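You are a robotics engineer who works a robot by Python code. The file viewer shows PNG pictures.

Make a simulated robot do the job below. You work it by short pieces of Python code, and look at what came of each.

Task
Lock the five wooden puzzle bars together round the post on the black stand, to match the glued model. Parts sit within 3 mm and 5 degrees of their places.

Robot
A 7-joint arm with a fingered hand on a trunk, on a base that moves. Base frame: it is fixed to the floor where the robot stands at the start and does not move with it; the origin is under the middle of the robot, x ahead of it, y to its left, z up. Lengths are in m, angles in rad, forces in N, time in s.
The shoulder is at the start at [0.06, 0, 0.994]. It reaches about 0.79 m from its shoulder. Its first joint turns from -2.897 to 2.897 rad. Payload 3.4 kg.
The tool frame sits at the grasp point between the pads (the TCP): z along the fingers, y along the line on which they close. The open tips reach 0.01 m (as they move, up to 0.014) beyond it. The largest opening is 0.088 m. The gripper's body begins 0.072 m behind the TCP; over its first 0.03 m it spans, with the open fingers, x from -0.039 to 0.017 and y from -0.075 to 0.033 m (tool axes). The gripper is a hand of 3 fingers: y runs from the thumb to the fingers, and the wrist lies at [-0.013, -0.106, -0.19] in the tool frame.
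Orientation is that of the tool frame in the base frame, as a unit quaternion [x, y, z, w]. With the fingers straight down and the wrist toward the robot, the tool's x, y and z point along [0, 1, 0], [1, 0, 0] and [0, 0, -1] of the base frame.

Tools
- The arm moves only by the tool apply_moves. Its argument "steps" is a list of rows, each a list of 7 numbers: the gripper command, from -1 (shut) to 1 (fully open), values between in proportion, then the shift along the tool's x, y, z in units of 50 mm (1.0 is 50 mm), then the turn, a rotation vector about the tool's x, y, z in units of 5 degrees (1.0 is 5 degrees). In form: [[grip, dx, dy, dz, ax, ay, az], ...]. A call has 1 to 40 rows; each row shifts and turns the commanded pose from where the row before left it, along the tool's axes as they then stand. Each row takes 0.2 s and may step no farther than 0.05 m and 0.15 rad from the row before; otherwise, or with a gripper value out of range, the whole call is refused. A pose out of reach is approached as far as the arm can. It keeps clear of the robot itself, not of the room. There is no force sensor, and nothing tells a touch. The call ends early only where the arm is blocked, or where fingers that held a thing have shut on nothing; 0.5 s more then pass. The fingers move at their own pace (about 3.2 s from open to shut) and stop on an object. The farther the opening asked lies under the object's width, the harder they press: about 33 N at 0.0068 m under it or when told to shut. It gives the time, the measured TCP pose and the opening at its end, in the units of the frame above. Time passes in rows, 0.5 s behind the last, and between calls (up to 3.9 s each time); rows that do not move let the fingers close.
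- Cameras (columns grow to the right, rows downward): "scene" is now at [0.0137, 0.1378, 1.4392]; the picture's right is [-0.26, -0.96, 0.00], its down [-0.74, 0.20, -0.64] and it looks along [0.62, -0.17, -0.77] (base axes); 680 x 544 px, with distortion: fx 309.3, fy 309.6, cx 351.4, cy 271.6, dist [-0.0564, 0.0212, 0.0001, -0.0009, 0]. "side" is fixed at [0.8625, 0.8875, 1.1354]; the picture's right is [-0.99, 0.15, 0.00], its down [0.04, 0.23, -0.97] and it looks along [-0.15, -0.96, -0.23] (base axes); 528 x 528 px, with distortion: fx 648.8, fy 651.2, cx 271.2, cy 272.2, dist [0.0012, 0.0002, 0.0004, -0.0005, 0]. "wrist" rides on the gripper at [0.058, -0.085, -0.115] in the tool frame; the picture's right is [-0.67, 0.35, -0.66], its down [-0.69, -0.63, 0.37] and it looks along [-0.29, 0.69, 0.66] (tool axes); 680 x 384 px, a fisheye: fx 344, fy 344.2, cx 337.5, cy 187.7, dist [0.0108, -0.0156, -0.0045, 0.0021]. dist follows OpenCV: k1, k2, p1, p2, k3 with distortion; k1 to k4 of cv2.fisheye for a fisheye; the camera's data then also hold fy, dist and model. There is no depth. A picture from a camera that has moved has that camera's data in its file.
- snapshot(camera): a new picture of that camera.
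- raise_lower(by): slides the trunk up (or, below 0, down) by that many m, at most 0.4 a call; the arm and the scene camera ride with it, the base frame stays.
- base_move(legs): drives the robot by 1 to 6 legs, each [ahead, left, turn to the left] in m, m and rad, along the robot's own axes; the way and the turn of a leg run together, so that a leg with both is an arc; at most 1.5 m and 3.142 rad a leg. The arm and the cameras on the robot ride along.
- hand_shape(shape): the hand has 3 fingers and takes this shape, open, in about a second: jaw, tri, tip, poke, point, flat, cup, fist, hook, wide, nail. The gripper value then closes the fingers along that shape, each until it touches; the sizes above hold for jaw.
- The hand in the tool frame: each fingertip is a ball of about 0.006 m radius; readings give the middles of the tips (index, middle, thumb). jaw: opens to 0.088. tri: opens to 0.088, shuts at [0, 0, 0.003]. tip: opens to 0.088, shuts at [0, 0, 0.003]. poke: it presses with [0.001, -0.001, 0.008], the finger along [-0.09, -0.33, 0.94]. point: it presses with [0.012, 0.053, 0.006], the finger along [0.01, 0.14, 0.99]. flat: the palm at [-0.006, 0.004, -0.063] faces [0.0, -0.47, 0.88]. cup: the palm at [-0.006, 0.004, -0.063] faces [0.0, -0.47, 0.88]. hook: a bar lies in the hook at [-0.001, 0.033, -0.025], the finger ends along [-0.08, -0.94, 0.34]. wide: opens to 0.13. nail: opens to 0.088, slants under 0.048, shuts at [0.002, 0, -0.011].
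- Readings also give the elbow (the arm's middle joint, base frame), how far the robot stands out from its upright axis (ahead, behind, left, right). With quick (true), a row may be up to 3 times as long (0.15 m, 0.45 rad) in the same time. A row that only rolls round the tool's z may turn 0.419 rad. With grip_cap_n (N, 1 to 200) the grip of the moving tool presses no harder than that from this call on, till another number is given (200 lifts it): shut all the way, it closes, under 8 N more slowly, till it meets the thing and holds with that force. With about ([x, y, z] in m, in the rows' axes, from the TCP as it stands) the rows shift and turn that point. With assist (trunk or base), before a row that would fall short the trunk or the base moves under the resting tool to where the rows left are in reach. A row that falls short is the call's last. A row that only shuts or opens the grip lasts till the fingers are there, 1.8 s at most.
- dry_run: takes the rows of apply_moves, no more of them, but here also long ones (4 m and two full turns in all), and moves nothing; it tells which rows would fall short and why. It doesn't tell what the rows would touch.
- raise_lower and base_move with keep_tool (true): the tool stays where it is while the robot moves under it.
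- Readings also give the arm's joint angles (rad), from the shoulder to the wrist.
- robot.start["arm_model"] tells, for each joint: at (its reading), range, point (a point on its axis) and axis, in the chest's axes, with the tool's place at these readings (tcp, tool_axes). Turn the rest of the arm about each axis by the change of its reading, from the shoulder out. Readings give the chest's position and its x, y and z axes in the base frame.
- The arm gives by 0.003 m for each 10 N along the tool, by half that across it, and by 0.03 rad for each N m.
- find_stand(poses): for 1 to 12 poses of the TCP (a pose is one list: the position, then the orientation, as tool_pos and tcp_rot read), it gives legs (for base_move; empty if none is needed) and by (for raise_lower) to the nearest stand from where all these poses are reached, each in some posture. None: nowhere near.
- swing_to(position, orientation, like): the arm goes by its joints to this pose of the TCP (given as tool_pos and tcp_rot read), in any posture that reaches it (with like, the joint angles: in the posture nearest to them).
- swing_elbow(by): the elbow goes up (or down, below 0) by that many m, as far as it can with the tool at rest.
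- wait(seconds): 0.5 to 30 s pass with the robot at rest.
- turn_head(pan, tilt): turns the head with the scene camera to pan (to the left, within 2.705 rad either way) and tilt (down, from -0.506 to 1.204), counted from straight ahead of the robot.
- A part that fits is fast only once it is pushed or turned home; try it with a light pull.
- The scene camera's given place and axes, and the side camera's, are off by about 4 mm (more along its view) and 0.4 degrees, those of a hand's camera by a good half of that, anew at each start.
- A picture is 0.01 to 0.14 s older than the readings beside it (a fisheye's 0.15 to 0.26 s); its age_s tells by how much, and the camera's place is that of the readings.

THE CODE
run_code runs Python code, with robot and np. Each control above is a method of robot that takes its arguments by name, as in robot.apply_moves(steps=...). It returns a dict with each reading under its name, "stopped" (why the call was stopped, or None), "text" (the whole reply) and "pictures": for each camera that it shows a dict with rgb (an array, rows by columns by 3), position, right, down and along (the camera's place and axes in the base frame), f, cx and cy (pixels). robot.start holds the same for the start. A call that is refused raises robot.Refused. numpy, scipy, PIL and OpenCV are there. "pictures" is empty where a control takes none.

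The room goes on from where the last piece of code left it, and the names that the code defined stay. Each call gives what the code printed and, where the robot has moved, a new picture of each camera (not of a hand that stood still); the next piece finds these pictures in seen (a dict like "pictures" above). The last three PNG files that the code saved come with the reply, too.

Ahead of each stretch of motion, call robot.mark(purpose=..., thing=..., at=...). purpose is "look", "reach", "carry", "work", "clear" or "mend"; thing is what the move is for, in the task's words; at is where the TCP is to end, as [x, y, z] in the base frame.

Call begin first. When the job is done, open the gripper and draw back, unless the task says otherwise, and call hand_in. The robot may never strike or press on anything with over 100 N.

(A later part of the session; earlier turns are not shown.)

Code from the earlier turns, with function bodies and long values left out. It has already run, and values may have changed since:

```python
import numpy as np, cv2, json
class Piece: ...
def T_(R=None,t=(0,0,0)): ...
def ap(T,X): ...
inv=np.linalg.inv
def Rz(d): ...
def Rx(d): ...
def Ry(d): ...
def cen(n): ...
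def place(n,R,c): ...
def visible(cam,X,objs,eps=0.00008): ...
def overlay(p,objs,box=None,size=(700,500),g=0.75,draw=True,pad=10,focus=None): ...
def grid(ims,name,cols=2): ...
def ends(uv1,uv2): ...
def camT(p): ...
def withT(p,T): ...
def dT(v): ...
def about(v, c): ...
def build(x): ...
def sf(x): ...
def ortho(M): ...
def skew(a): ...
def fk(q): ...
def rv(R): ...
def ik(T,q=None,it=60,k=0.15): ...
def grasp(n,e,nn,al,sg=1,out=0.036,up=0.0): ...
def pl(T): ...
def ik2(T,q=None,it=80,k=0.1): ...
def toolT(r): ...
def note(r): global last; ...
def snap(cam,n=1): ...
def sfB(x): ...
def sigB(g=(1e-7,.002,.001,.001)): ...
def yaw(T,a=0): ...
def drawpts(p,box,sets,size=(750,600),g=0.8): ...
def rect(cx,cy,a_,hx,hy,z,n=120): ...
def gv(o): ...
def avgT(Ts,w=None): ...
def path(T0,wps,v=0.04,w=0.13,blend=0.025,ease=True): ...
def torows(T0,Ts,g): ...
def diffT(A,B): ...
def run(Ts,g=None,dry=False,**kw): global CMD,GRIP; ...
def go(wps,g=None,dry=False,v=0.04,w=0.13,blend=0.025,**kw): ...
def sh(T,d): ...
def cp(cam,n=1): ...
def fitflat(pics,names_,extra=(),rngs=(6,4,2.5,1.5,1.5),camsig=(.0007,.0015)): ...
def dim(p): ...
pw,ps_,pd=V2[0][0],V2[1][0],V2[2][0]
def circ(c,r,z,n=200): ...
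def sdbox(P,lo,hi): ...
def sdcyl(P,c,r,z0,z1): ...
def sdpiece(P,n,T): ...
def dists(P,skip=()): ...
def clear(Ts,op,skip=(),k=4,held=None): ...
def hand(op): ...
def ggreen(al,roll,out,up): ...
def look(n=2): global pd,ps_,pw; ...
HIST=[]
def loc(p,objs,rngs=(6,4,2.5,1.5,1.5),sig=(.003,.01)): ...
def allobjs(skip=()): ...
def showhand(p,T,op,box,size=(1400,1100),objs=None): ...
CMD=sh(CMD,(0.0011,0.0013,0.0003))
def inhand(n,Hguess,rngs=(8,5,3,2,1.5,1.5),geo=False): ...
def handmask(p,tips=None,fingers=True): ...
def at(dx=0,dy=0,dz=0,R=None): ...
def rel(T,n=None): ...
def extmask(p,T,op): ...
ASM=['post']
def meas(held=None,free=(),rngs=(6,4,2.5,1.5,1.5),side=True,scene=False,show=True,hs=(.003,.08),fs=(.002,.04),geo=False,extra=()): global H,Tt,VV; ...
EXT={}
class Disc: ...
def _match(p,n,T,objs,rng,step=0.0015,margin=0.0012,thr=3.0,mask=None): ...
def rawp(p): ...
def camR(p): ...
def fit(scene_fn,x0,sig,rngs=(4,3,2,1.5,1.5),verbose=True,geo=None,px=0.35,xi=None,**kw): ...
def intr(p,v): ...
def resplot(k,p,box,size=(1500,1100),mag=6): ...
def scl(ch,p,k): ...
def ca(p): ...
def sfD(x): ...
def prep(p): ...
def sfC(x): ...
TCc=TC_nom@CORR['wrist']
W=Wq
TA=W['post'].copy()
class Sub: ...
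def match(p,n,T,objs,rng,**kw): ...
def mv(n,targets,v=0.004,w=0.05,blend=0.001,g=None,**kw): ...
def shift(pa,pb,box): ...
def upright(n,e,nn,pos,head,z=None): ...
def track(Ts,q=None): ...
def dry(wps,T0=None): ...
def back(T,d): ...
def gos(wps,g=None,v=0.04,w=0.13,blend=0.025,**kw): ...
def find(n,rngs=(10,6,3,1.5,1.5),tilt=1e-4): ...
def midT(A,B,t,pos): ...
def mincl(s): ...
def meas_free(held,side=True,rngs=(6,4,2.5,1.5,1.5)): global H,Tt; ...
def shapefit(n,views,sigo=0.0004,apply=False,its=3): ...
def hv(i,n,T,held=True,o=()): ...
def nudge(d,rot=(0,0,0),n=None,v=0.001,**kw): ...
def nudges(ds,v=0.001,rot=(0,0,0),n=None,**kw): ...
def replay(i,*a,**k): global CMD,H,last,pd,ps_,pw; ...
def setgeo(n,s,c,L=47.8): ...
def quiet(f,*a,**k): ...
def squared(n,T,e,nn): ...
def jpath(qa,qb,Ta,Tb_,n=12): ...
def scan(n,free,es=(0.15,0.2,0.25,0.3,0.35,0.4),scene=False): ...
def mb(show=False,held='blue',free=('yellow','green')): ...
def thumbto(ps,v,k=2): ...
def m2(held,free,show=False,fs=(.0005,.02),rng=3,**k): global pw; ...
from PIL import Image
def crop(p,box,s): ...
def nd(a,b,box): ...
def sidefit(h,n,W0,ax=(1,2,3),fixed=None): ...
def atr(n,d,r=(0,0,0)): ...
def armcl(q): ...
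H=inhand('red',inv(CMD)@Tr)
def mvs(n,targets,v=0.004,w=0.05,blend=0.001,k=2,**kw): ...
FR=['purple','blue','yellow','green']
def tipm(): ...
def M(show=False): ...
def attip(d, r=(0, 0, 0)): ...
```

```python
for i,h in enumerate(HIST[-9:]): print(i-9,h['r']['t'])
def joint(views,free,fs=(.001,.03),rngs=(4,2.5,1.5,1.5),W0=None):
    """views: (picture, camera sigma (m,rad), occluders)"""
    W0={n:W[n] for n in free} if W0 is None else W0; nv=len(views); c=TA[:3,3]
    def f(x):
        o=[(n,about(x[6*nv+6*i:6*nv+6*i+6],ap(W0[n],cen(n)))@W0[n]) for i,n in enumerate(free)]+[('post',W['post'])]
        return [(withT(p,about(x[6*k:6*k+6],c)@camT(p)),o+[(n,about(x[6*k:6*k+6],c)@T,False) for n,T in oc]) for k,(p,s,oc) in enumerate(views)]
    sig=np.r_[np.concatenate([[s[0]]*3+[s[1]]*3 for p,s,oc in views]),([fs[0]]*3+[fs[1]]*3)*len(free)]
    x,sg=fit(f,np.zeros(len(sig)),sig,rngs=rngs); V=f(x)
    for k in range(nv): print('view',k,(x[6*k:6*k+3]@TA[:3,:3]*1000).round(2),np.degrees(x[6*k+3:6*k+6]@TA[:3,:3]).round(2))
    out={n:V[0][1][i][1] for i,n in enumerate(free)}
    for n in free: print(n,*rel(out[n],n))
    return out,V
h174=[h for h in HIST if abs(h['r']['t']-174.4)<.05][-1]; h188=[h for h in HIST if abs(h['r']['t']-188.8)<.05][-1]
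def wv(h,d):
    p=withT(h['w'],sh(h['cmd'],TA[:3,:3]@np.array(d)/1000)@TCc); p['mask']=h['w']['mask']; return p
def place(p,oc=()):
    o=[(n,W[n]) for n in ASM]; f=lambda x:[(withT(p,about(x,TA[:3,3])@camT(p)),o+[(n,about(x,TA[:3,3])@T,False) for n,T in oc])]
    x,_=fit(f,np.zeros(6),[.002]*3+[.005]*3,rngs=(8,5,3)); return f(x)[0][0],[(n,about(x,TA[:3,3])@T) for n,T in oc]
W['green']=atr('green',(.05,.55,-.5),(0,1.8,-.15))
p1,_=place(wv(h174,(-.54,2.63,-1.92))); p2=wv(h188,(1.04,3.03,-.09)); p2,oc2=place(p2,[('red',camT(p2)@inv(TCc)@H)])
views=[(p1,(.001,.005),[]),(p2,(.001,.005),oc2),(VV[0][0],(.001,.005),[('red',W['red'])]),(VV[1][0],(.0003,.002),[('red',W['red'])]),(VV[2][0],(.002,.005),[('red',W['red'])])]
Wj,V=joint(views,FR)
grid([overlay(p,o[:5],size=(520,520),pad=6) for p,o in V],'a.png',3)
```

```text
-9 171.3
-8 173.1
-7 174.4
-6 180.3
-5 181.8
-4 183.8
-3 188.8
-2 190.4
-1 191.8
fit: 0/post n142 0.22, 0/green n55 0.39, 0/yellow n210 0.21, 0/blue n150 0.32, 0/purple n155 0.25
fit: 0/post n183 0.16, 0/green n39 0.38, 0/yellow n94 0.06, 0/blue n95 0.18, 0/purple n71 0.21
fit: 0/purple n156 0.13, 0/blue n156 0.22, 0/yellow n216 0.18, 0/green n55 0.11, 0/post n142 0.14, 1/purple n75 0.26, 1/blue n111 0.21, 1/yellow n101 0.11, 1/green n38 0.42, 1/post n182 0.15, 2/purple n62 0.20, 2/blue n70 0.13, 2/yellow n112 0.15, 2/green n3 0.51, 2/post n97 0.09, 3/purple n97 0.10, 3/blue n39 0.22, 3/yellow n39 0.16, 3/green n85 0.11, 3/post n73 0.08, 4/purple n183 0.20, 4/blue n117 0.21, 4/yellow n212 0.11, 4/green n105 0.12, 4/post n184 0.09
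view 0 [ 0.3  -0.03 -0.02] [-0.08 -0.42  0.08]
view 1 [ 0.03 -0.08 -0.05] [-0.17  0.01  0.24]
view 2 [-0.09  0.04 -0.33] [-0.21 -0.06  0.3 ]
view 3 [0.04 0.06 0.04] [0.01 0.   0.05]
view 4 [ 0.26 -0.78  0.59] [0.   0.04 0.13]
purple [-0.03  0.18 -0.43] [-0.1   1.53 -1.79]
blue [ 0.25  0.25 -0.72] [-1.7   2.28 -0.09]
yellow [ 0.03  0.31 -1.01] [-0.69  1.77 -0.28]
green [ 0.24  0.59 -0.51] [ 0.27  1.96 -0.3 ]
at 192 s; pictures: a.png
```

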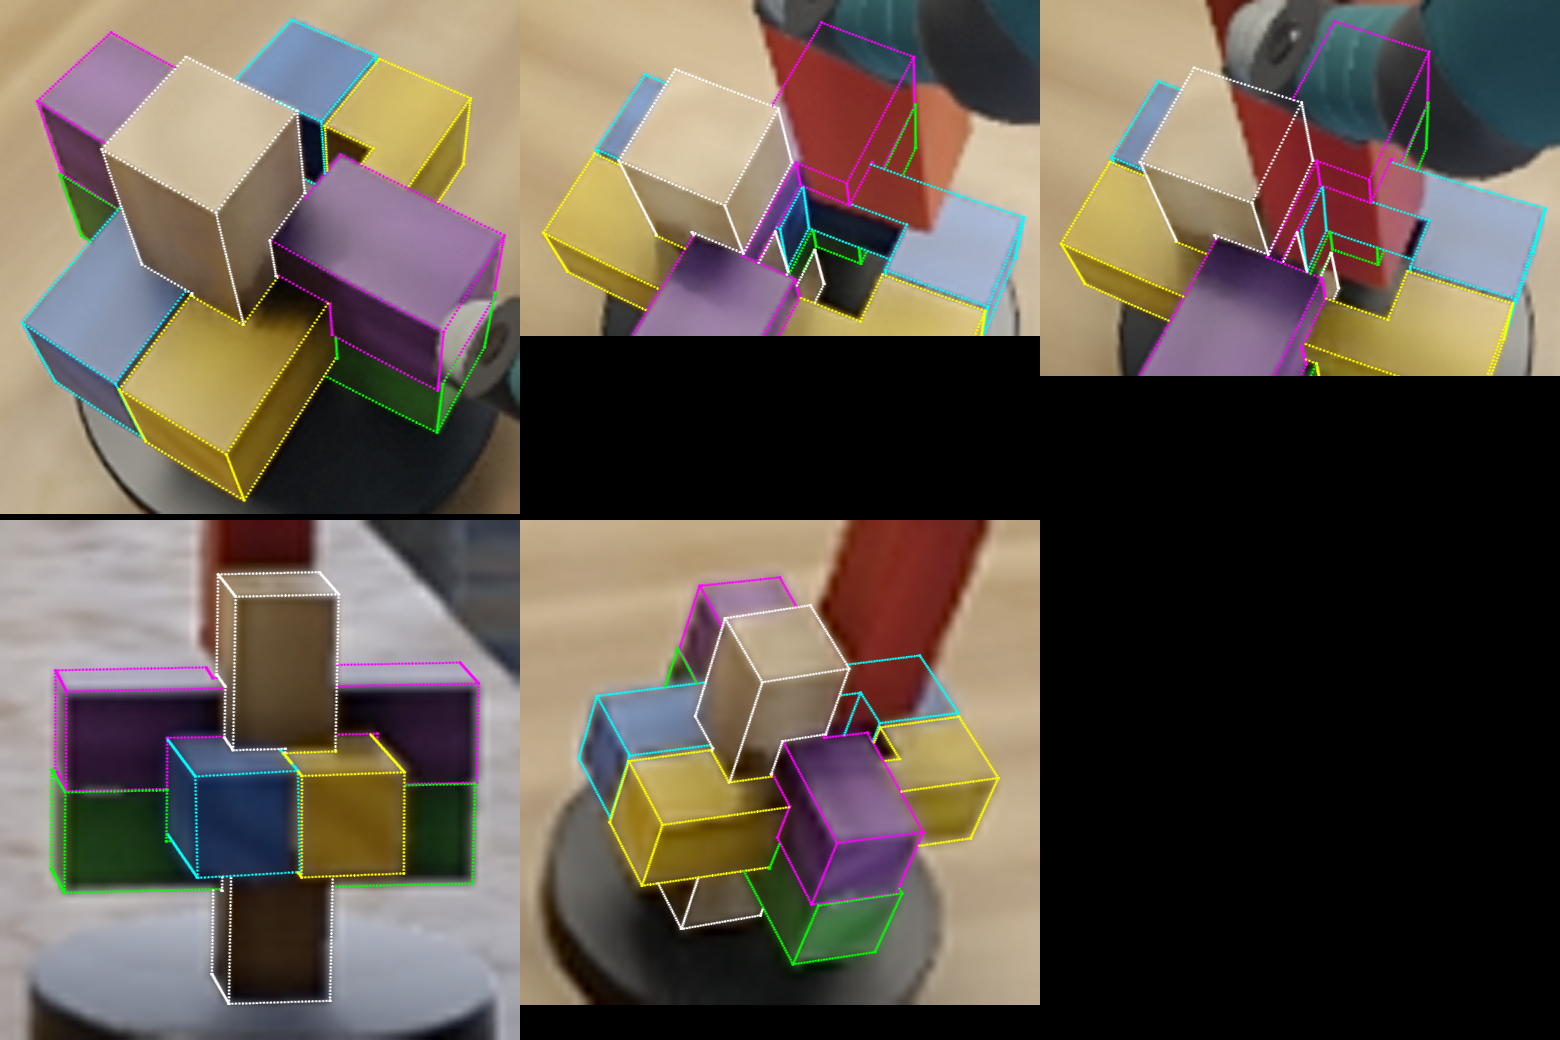

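```python
box=(280,250,360,330)
Image.fromarray(np.hstack([crop(nd(HIST[i]['d'],HIST[j]['d'],box),(0,0,80,80),7) for i,j in [(-7,-3),(-3,-2),(-2,-1)]])).save('b.png')
EXT['scene']=inv(camT(ps_))@camT(V[4][0])
Wj,V=joint(views[2:],FR,W0=Wj,fs=(.0004,.02))
```

```text
fit: 0/purple n62 0.17, 0/blue n67 0.13, 0/yellow n112 0.12, 0/green n2 0.78, 0/post n99 0.10, 1/purple n97 0.06, 1/blue n39 0.15, 1/yellow n39 0.19, 1/green n85 0.12, 1/post n72 0.08, 2/purple n182 0.20, 2/blue n120 0.20, 2/yellow n214 0.11, 2/green n105 0.10, 2/post n184 0.09
view 0 [ 0.05 -0.09 -0.13] [-0.21 -0.05  0.12]
view 1 [0.03 0.06 0.05] [0.   0.   0.03]
view 2 [ 0.13 -0.99  0.81] [0.03 0.08 0.07]
purple [ 0.02  0.05 -0.34] [ 0.04  1.33 -1.77]
blue [ 0.34  0.41 -0.82] [-1.38  2.37 -0.32]
yellow [ 0.12  0.16 -0.99] [-0.88  1.66 -0.55]
green [ 0.06  0.52 -0.45] [ 0.16  1.82 -0.45]
at 192 s; pictures: b.png
```

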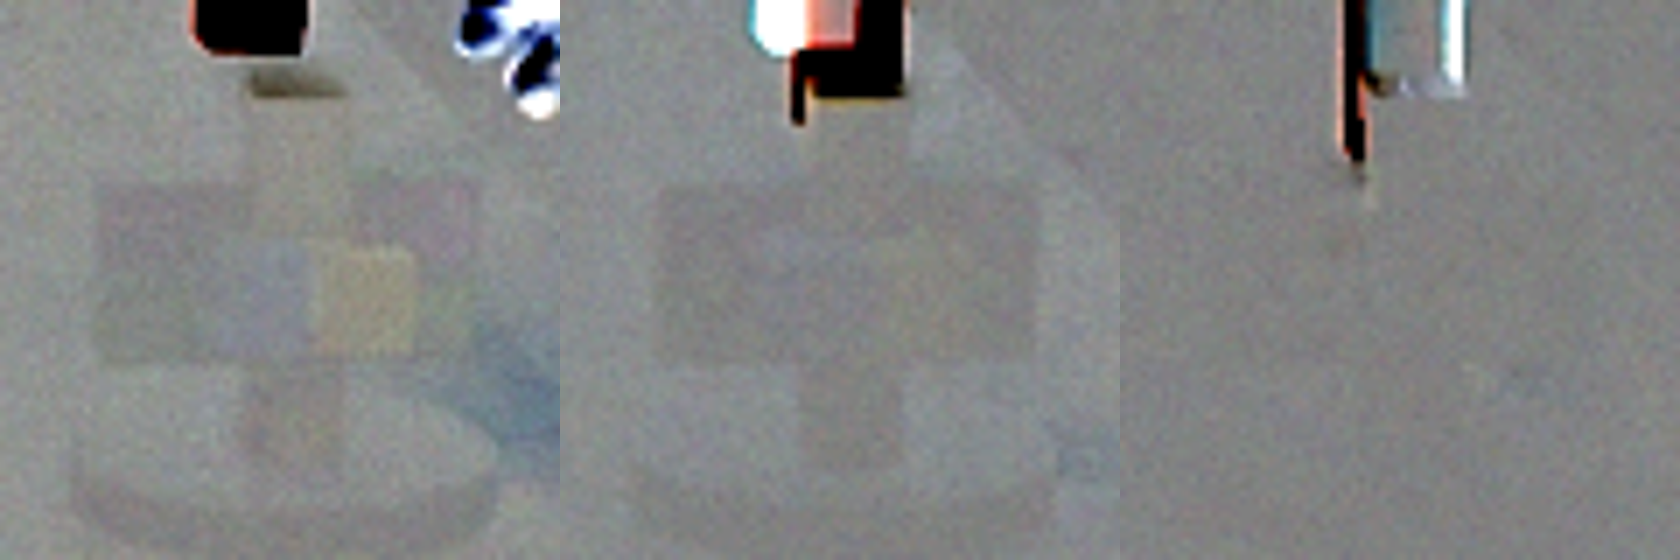

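```python
W['purple']=atr('purple',(0,.15,-.42),(-.05,1.5,-1.78)); W['blue']=atr('blue',(.28,.3,-.75),(-1.55,2.3,-.18)); W['yellow']=atr('yellow',(.06,.26,-1.0),(-.75,1.75,-.36)); W['green']=atr('green',(.15,.56,-.48),(.2,1.9,-.33))
def M(show=False,free=()):
    look(4); meas('red',list(free),fs=(.0003,.006),show=show,scene=True); tipm()
M()
mvs('red',[attip((1.1,-0.1,24.0),(0,0,-1.0)),attip((1.1,-0.1,21.5),(0,0,-1.0))],v=.001,w=.012,blend=.0003,k=1); M()
```

```text
fit: 0/red n189 0.15, 0/post n98 0.11, 0/green n4 0.57, 0/yellow n112 0.13, 0/blue n68 0.15, 0/purple n62 0.20, 1/red n44 0.19, 1/post n73 0.09, 1/green n85 0.13, 1/yellow n39 0.14, 1/blue n39 0.16, 1/purple n97 0.08, 2/red n158 0.18, 2/post n184 0.08, 2/green n104 0.14, 2/yellow n213 0.11, 2/blue n120 0.21, 2/purple n182 0.20
cam adj(model axes) [ 0.21  1.03 -0.3 ] [-0.02  0.06  0.37] | tool-cmd [ 0.14  1.99 -0.39] [0.2  0.08 0.05]
  red [ 1.41  0.3  72.88] [-0.15 -0.19 -0.78]
  slip (piece axes) [ 0.13 -0.19  0.34] [ 0.05  0.04 -0.04]
  red tip dx,dy,z [ 1.57  0.17 25.18]
t 193.2 pos [0.6056, -0.2154, 0.9515] gap 0.0172 q [-1.344, -0.934, -1.773, 1.447, 0.096, 1.15, -0.374] stopped None
  rows 6 read-cmd [ 2.5 -3.  -1. ] [-0.17 -0.08 -0.03]
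fit: 0/red n186 0.15, 0/post n89 0.13, 0/green n3 0.67, 0/yellow n118 0.14, 0/blue n63 0.20, 0/purple n64 0.22, 1/red n41 0.22, 1/post n73 0.09, 1/green n85 0.16, 1/yellow n39 0.14, 1/blue n39 0.11, 1/purple n94 0.20, 2/red n156 0.25, 2/post n184 0.10, 2/green n104 0.14, 2/yellow n206 0.15, 2/blue n110 0.20, 2/purple n179 0.30
cam adj(model axes) [-0.22  1.26 -0.91] [0.11 0.11 0.29] | tool-cmd [ 0.6   2.02 -0.26] [ 0.15 -0.08  0.22]
  red [ 1.65 -0.12 69.31] [-0.08 -0.19 -1.11]
  slip (piece axes) [-0.03 -0.   -0.  ] [-0.04 -0.02 -0.28]
  red tip dx,dy,z [ 1.8  -0.19 21.61]
at 193 s; pictures: scene, wrist, side
```

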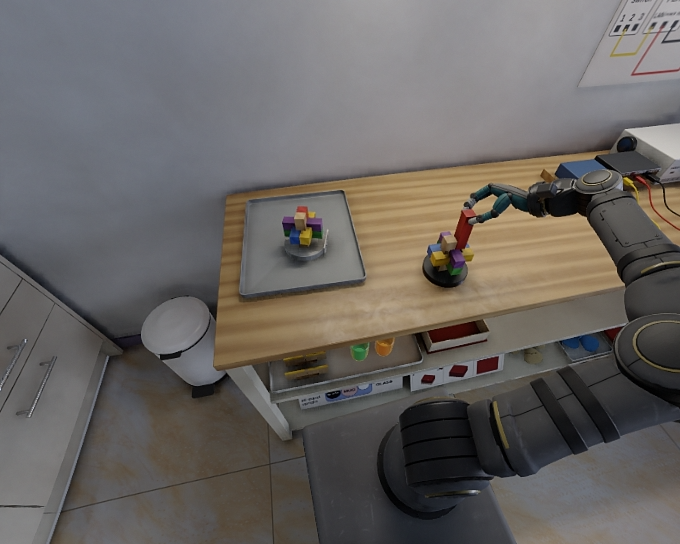

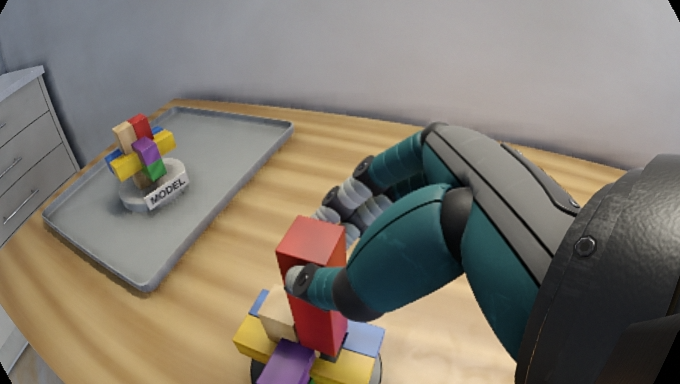

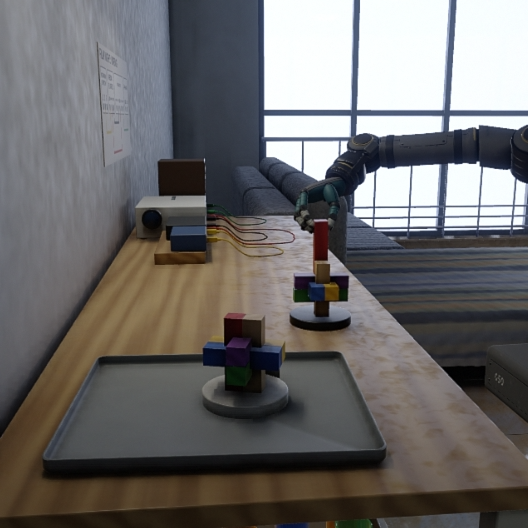

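```python
def dif(i=-2,j=-1):
    Image.fromarray(np.hstack([crop(nd(HIST[i]['d'],HIST[j]['d'],(280,250,360,330)),(0,0,80,80),7),crop(nd(HIST[i]['s'],HIST[j]['s'],(410,210,490,290)),(0,0,80,80),7)])).save('b.png')
dif(); meas('red',FR,fs=(.0005,.015),show=True,scene=True); tipm()
```

```text
fit: 0/red n187 0.15, 0/purple n64 0.23, 0/blue n55 0.32, 0/yellow n115 0.11, 0/green n1 0.66, 0/post n89 0.15, 1/red n41 0.19, 1/purple n95 0.12, 1/blue n39 0.16, 1/yellow n39 0.11, 1/green n85 0.08, 1/post n73 0.09, 2/red n157 0.22, 2/purple n182 0.23, 2/blue n99 0.17, 2/yellow n199 0.17, 2/green n104 0.10, 2/post n184 0.10
cam adj(model axes) [-0.06  1.04 -0.7 ] [ 0.07  0.11 -0.06] | tool-cmd [ 0.77  1.79 -0.05] [ 0.11 -0.08 -0.13]
  red [ 1.76 -0.28 69.43] [-0.13 -0.19 -1.44]
  purple [ 0.13 -0.01 -0.48] [ 0.17  0.59 -2.08]
  blue [ 0.3   0.11 -1.01] [0.6  2.51 0.06]
  yellow [ 0.05  0.16 -1.2 ] [-0.9   2.15 -0.63]
  green [ 0.14  0.37 -0.52] [ 0.46  2.09 -0.46]
  slip (piece axes) [-0.05  0.07 -0.1 ] [-0.01 -0.01  0.02]
  red tip dx,dy,z [ 1.92 -0.4  21.73]
at 193 s; pictures: b.png, a.png
```

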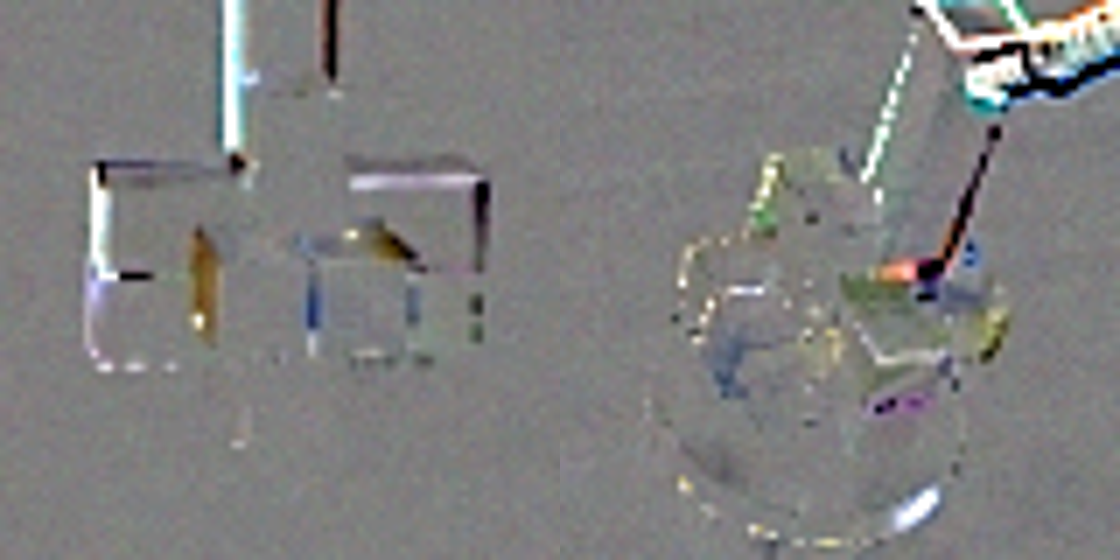

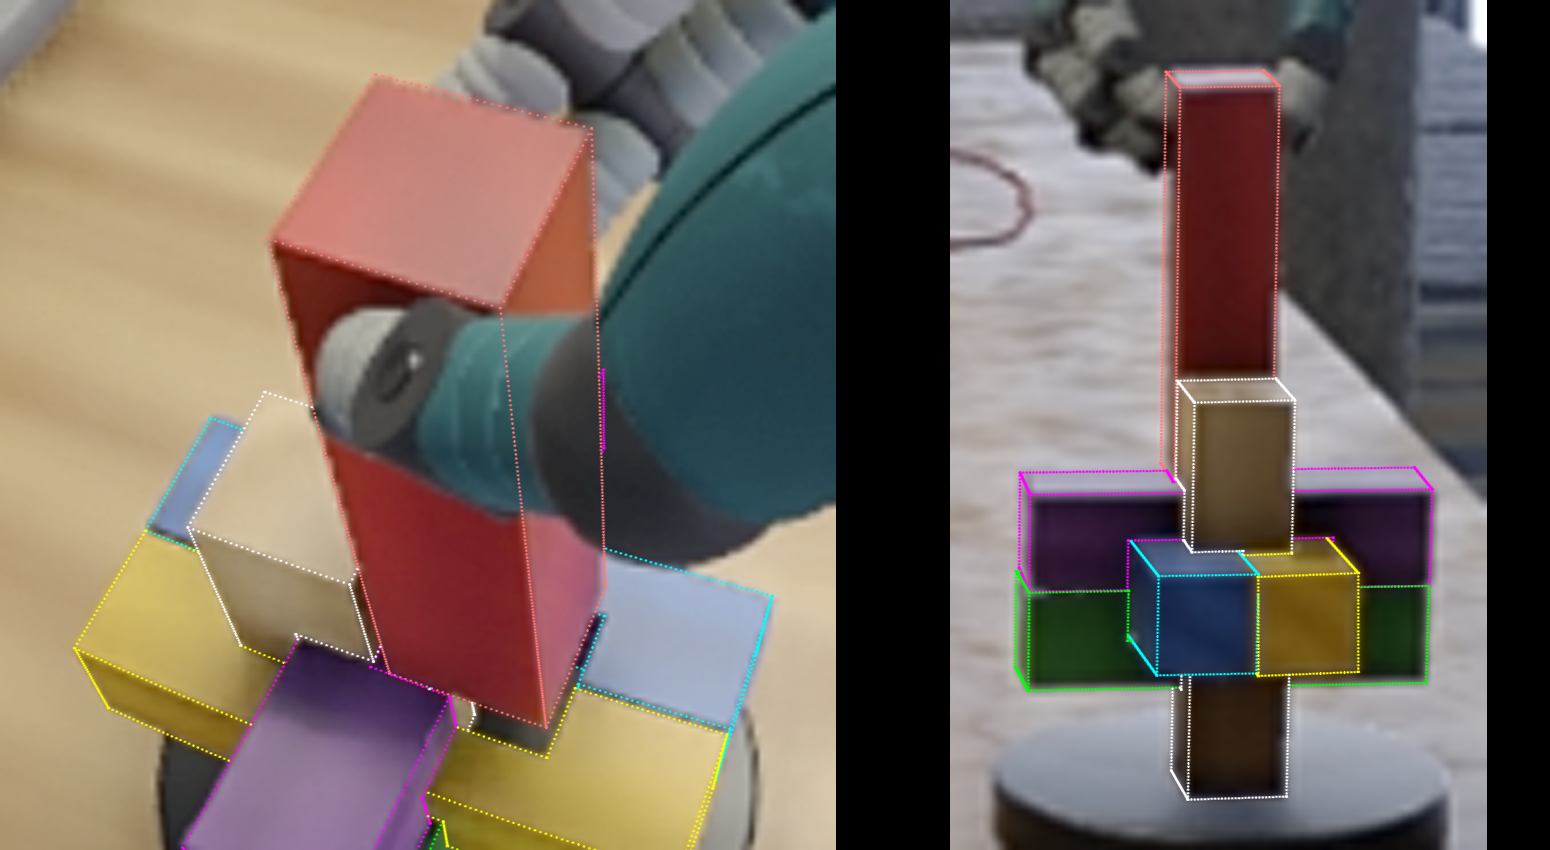

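```python
mvs('red',[attip((1.1,0.2,21.6),(0,0,-1.2)),attip((0.9,0.2,20.3),(0,0,-1.2))],v=.001,w=.012,blend=.0003,k=2); M(free=FR); dif()
```

```text
t 194.2 pos [0.6048, -0.2141, 0.9508] gap 0.0171 q [-1.344, -0.939, -1.775, 1.452, 0.101, 1.145, -0.377] stopped None
  rows 5 read-cmd [ 1.3 -2.4 -0.2] [ 0.29 -0.18 -0.36]
fit: 0/red n189 0.12, 0/purple n62 0.23, 0/blue n62 0.20, 0/yellow n105 0.14, 0/green n1 0.03, 0/post n72 0.11, 1/red n41 0.15, 1/purple n94 0.10, 1/blue n38 0.12, 1/yellow n39 0.12, 1/green n85 0.08, 1/post n73 0.08, 2/red n150 0.18, 2/purple n180 0.18, 2/blue n99 0.18, 2/yellow n189 0.19, 2/green n104 0.13, 2/post n183 0.08
cam adj(model axes) [-0.41  0.11 -0.11] [0.27 0.04 0.3 ] | tool-cmd [ 0.23  2.08 -0.11] [0.28 0.12 0.  ]
  red [ 0.12 -0.34 68.22] [-1.32 -0.46 -2.43]
  purple [ 0.14 -0.46 -0.48] [ 0.17  0.56 -2.15]
  blue [ 0.36 -0.36 -1.14] [ 1.19  2.71 -0.74]
  yellow [ 0.05  0.03 -1.2 ] [-0.77  2.2  -0.95]
  green [ 0.08  0.3  -0.49] [ 0.45  2.08 -0.53]
  slip (piece axes) [-0.09 -0.93  0.28] [-1.48 -0.67 -1.37]
  red tip dx,dy,z [ 0.48 -1.45 20.53]
at 194 s; pictures: scene, wrist, side, b.png
```

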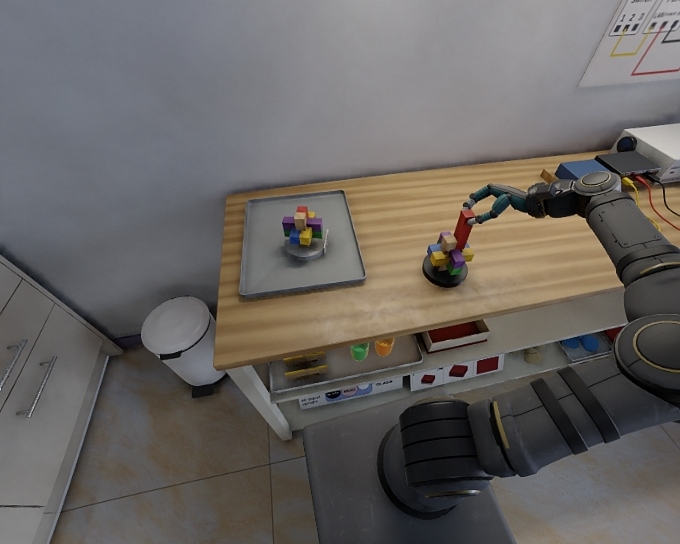

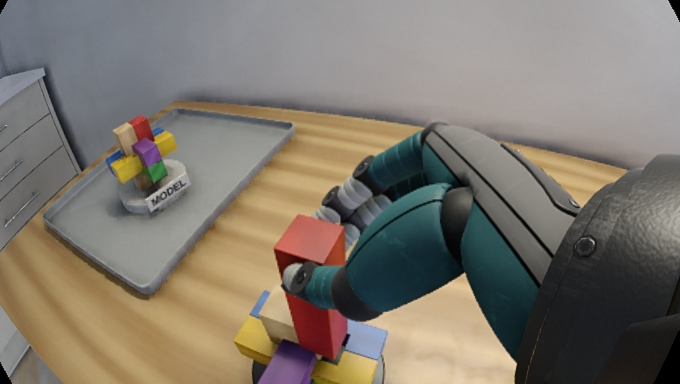

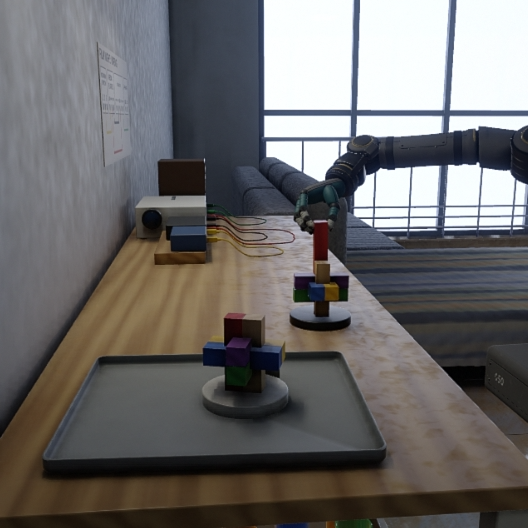

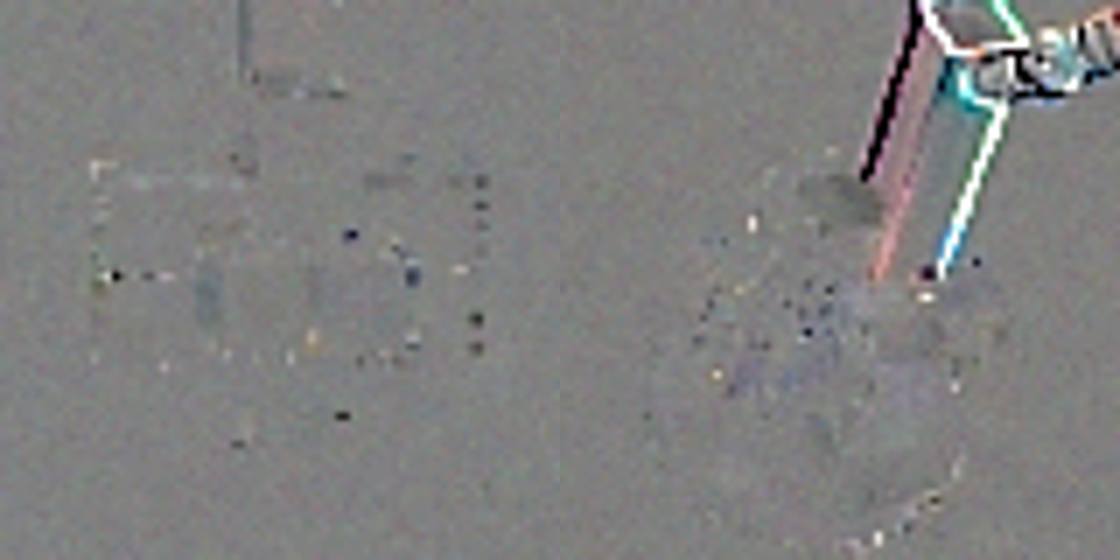

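```python
for h in HIST[-6:]: print(h['r']['t'],(np.array(h['r']['fingertips'])*1000).round(1).tolist(), h['r']['finger_gap'])
print('tips on piece',((ap(inv(H),last['fingertips'])-cen('red'))*1000).round(1).tolist())
Image.fromarray(np.hstack([crop(HIST[i]['w'],(260,190,380,384),4) for i in (-3,-2,-1)])).save('c.png')
Image.fromarray(np.vstack([np.hstack([crop(HIST[i]['s'],(430,180,510,280),6) for i in (-3,-2,-1)]),np.hstack([crop(HIST[i]['d'],(280,205,360,290),6) for i in (-3,-2,-1)])])).save('b.png')
grid([overlay(VV[0][0],VV[0][1],box=(260,300,390,384),size=(1400,900))],'a.png',1)
```

```text
188.8 [[5.7, 12.2, 3.1], [-8.5, 12.6, 4.5], [-0.9, -17.0, 2.0]] 0.0173
190.4 [[5.7, 12.2, 3.1], [-8.5, 12.6, 4.5], [0.2, -16.4, 2.4]] 0.0172
191.8 [[5.7, 12.2, 3.1], [-8.5, 12.6, 4.5], [0.2, -16.4, 2.4]] 0.0172
191.8 [[5.7, 12.2, 3.1], [-8.5, 12.6, 4.5], [0.2, -16.4, 2.4]] 0.0172
193.2 [[5.7, 12.2, 3.1], [-9.2, 13.3, 2.9], [1.0, -16.9, 1.6]] 0.0172
194.2 [[5.7, 12.2, 3.1], [-9.2, 13.3, 2.9], [1.0, -16.9, 1.6]] 0.0171
tips on piece [[-3.1, 13.0, 43.0], [6.9, 15.0, 32.1], [1.9, -15.8, 38.7]]
at 194 s; pictures: c.png, b.png, a.png
```

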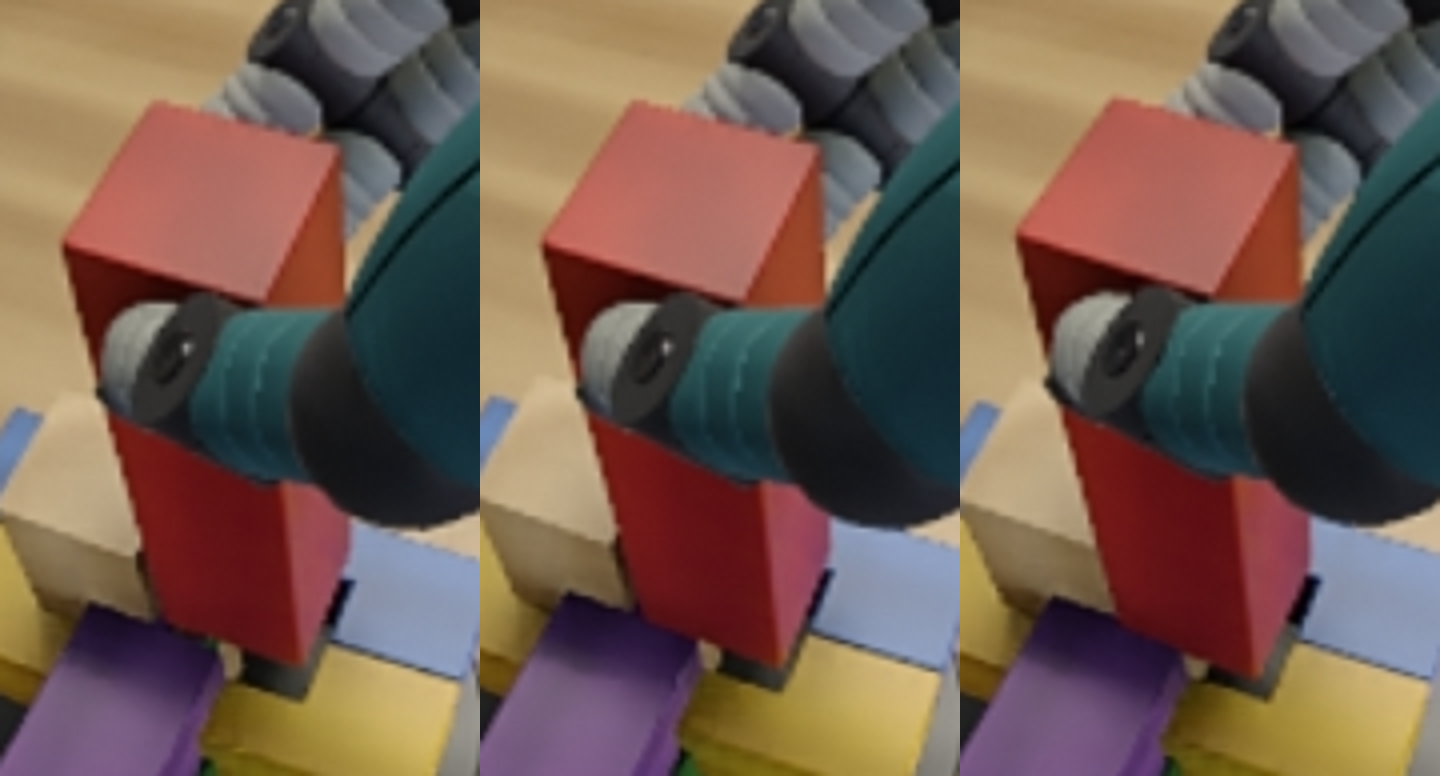

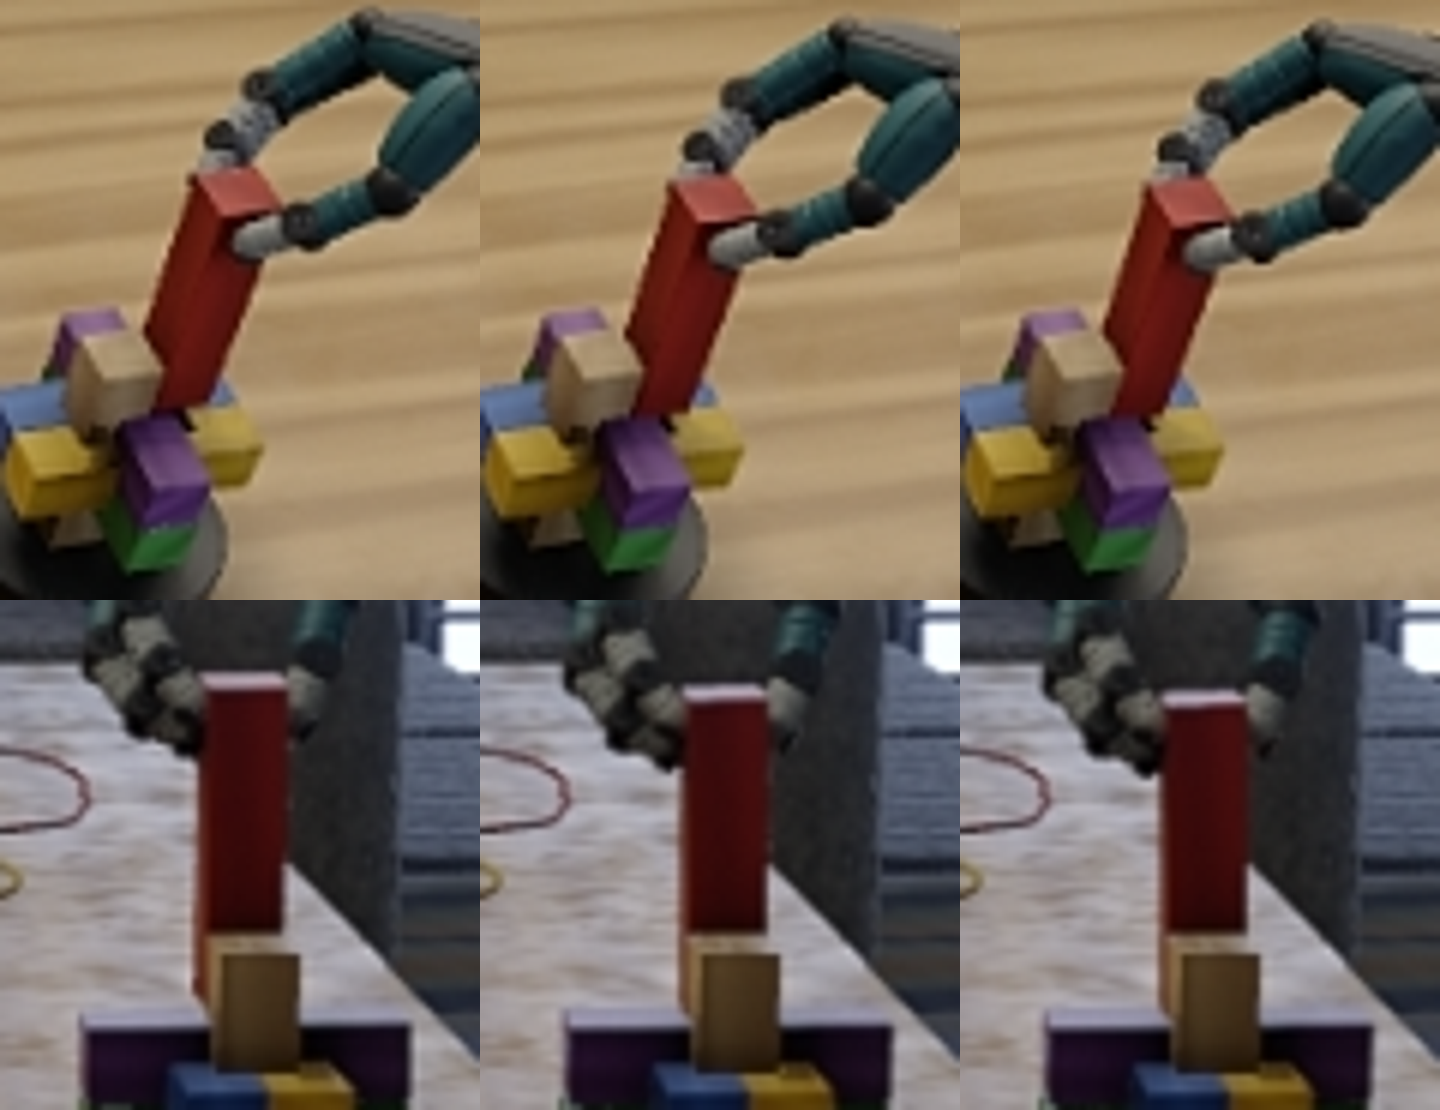

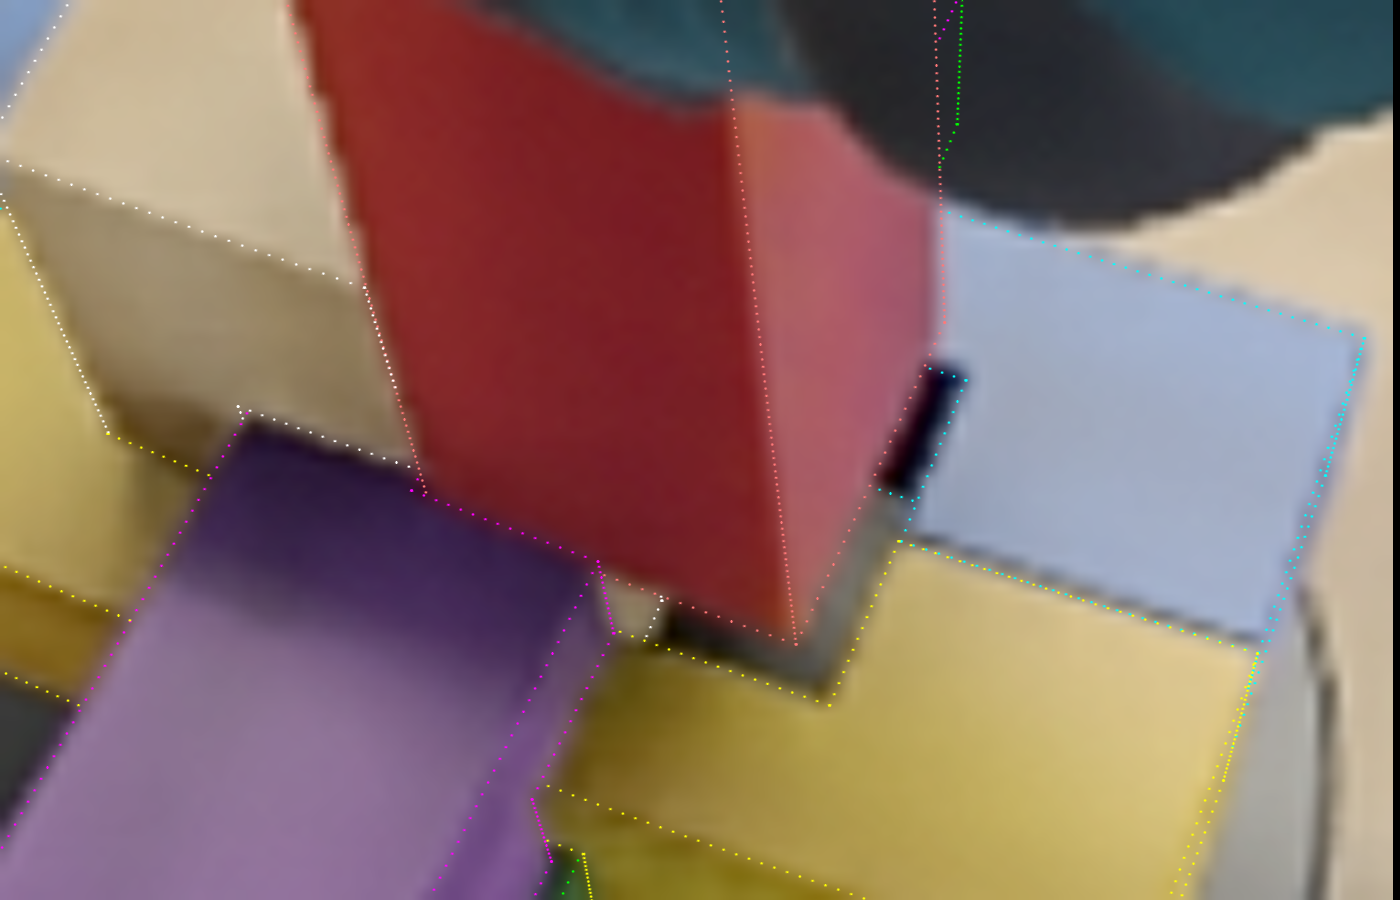

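```python
mvs('red',[attip((0.8,-0.2,18.5),(0,0,-1.0)),attip((0.8,-0.1,13.0),(0,0,-0.9))],v=.0018,w=.02,blend=.0005,k=2); M(free=FR,show=True); dif()
```

```text
t 195.9 pos [0.6044, -0.2144, 0.9418] gap 0.0171 q [-1.351, -0.979, -1.777, 1.447, 0.093, 1.152, -0.421] stopped None
  rows 8 read-cmd [ 1.6 -1.7 -1.7] [-0.2  -0.3  -0.16]
fit: 0/red n185 0.18, 0/purple n60 0.26, 0/blue n48 0.09, 0/yellow n101 0.16, 0/green n1 0.13, 0/post n83 0.13, 1/red n33 0.11, 1/purple n95 0.14, 1/blue n36 0.10, 1/yellow n39 0.11, 1/green n85 0.09, 1/post n73 0.10, 2/red n141 0.25, 2/purple n186 0.19, 2/blue n93 0.17, 2/yellow n183 0.18, 2/green n118 0.20, 2/post n182 0.12
cam adj(model axes) [ 0.18  1.25 -1.02] [-0.02 -0.01  0.03] | tool-cmd [ 0.19  2.45 -0.96] [ 0.36 -0.12 -0.04]
  red [ 1.49 -0.38 59.63] [-0.59 -0.55 -1.15]
  purple [ 0.45  0.05 -0.31] [-0.09  0.83 -0.81]
  blue [ 0.45 -0.44 -1.14] [ 1.43  2.57 -0.86]
  yellow [-0.04 -0.02 -1.18] [-0.8   2.07 -1.1 ]
  green [ 0.1   0.31 -0.48] [ 0.34  2.12 -0.47]
  slip (piece axes) [ 0.51 -0.7  -0.16] [-0.68 -0.3  -0.2 ]
  red tip dx,dy,z [ 1.94 -0.88 11.94]
at 196 s; pictures: scene, wrist, side, a.png, b.png
```

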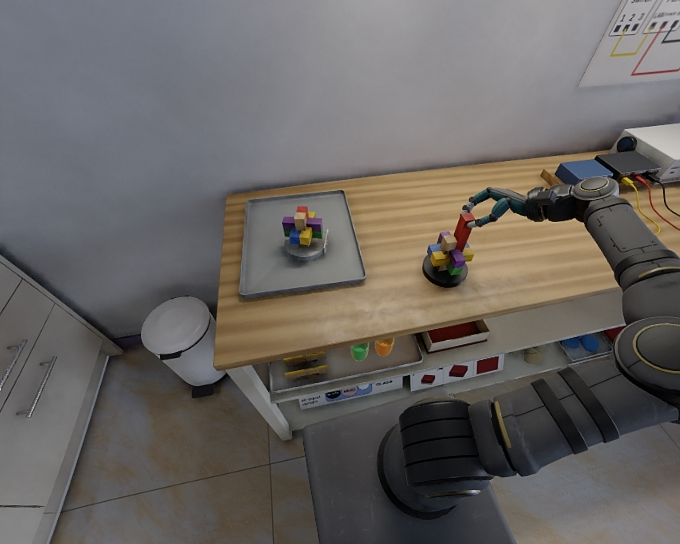

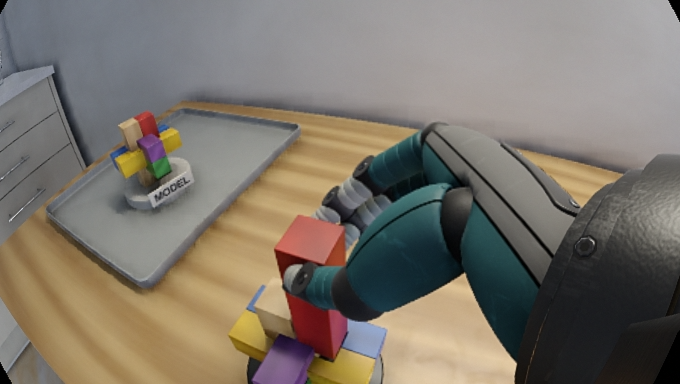

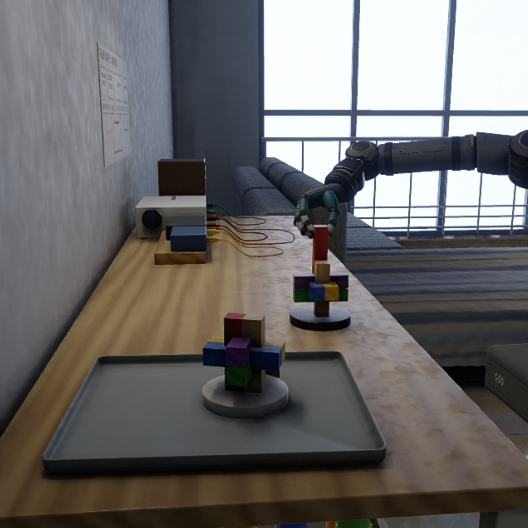

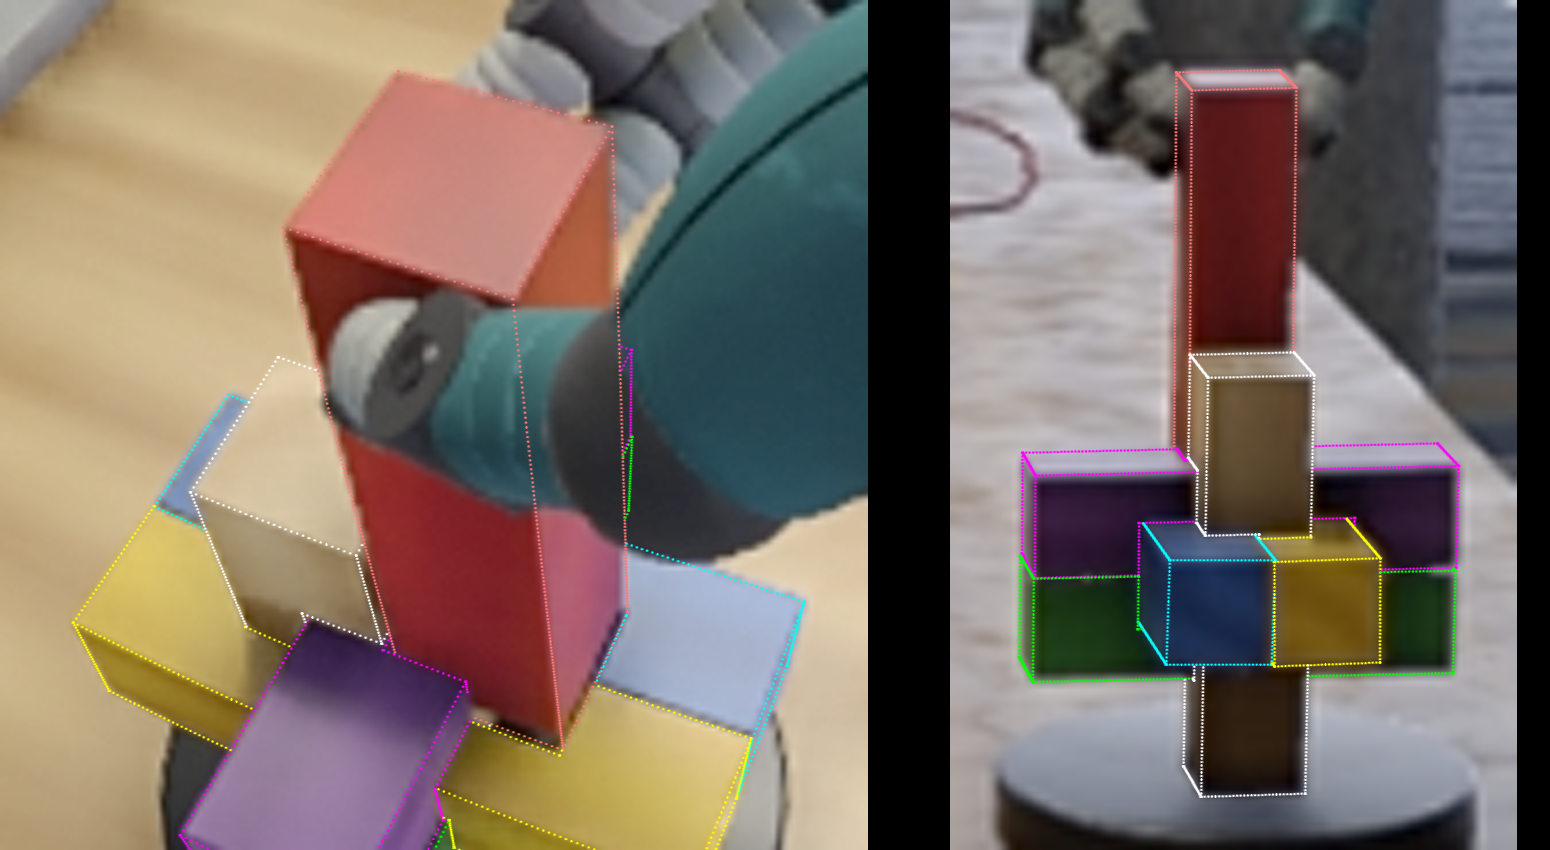

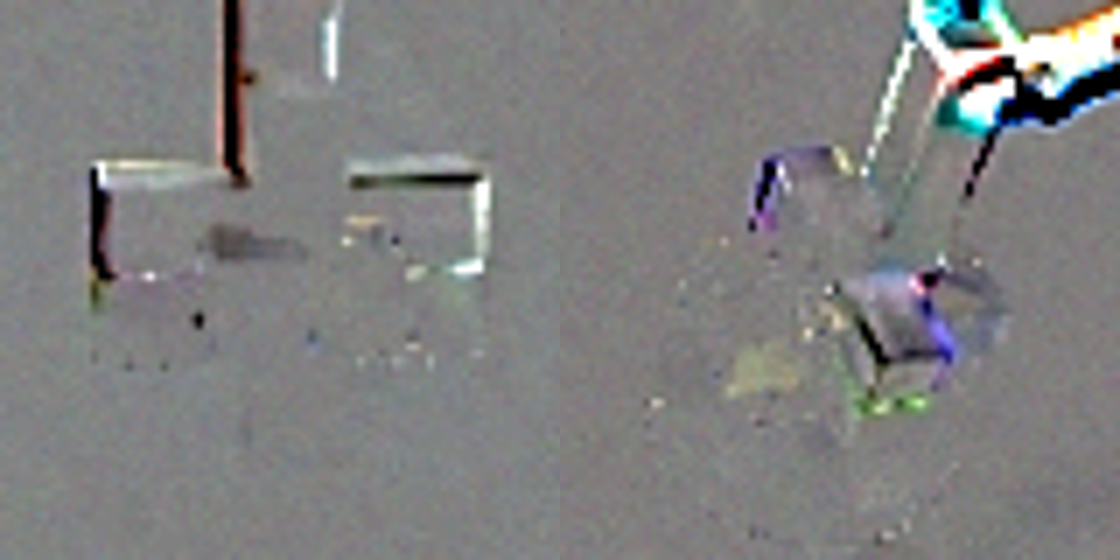

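```python
Dlast=about(np.r_[np.array([0.51,-0.7,-0.16])/1000,np.radians([-0.68,-0.3,-0.2])],cen('red')); H=H@inv(Dlast)
pw=VV[0][0]
meas('red',FR,fs=(.0003,.006),rngs=(1.5,1.5,1.2),show=False,scene=True); tipm()
grid([overlay(VV[0][0],VV[0][1],box=(270,305,390,384),size=(1200,790)),overlay(VV[0][0],[],box=(270,305,390,384),size=(1200,790))],'a.png',1)
Image.fromarray(np.hstack([crop(HIST[-2]['w'],(260,200,380,384),4),crop(HIST[-1]['w'],(260,200,380,384),4),crop(nd(HIST[-2]['w'],HIST[-1]['w'],(260,200,380,384)),(0,0,120,184),4)])).save('c.png')
```

```text
fit: 0/red n181 0.16, 0/purple n65 0.19, 0/blue n49 0.12, 0/yellow n110 0.13, 0/green n1 0.22, 0/post n85 0.12, 1/red n35 0.17, 1/purple n95 0.14, 1/blue n37 0.12, 1/yellow n39 0.11, 1/green n85 0.09, 1/post n73 0.10, 2/red n140 0.18, 2/purple n187 0.16, 2/blue n96 0.17, 2/yellow n183 0.19, 2/green n112 0.17, 2/post n182 0.12
cam adj(model axes) [ 0.22 -0.3   0.37] [ 0.08  0.01 -0.02] | tool-cmd [ 0.41  2.15 -0.58] [ 0.44 -0.11 -0.07]
  red [ 1.06  0.21 60.06] [ 0.43  0.26 -0.55]
  purple [ 0.41  0.1  -0.28] [-0.18  0.9  -0.53]
  blue [ 0.5  -0.42 -1.11] [ 1.58  2.61 -0.87]
  yellow [ 0.02 -0.05 -1.16] [-0.77  2.09 -1.11]
  green [ 0.16  0.32 -0.52] [ 0.36  2.16 -0.46]
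  slip (piece axes) [-0.14  0.12 -0.11] [0.26 0.5  0.42]
  red tip dx,dy,z [ 0.85  0.57 12.36]
at 196 s; pictures: a.png, c.png
```

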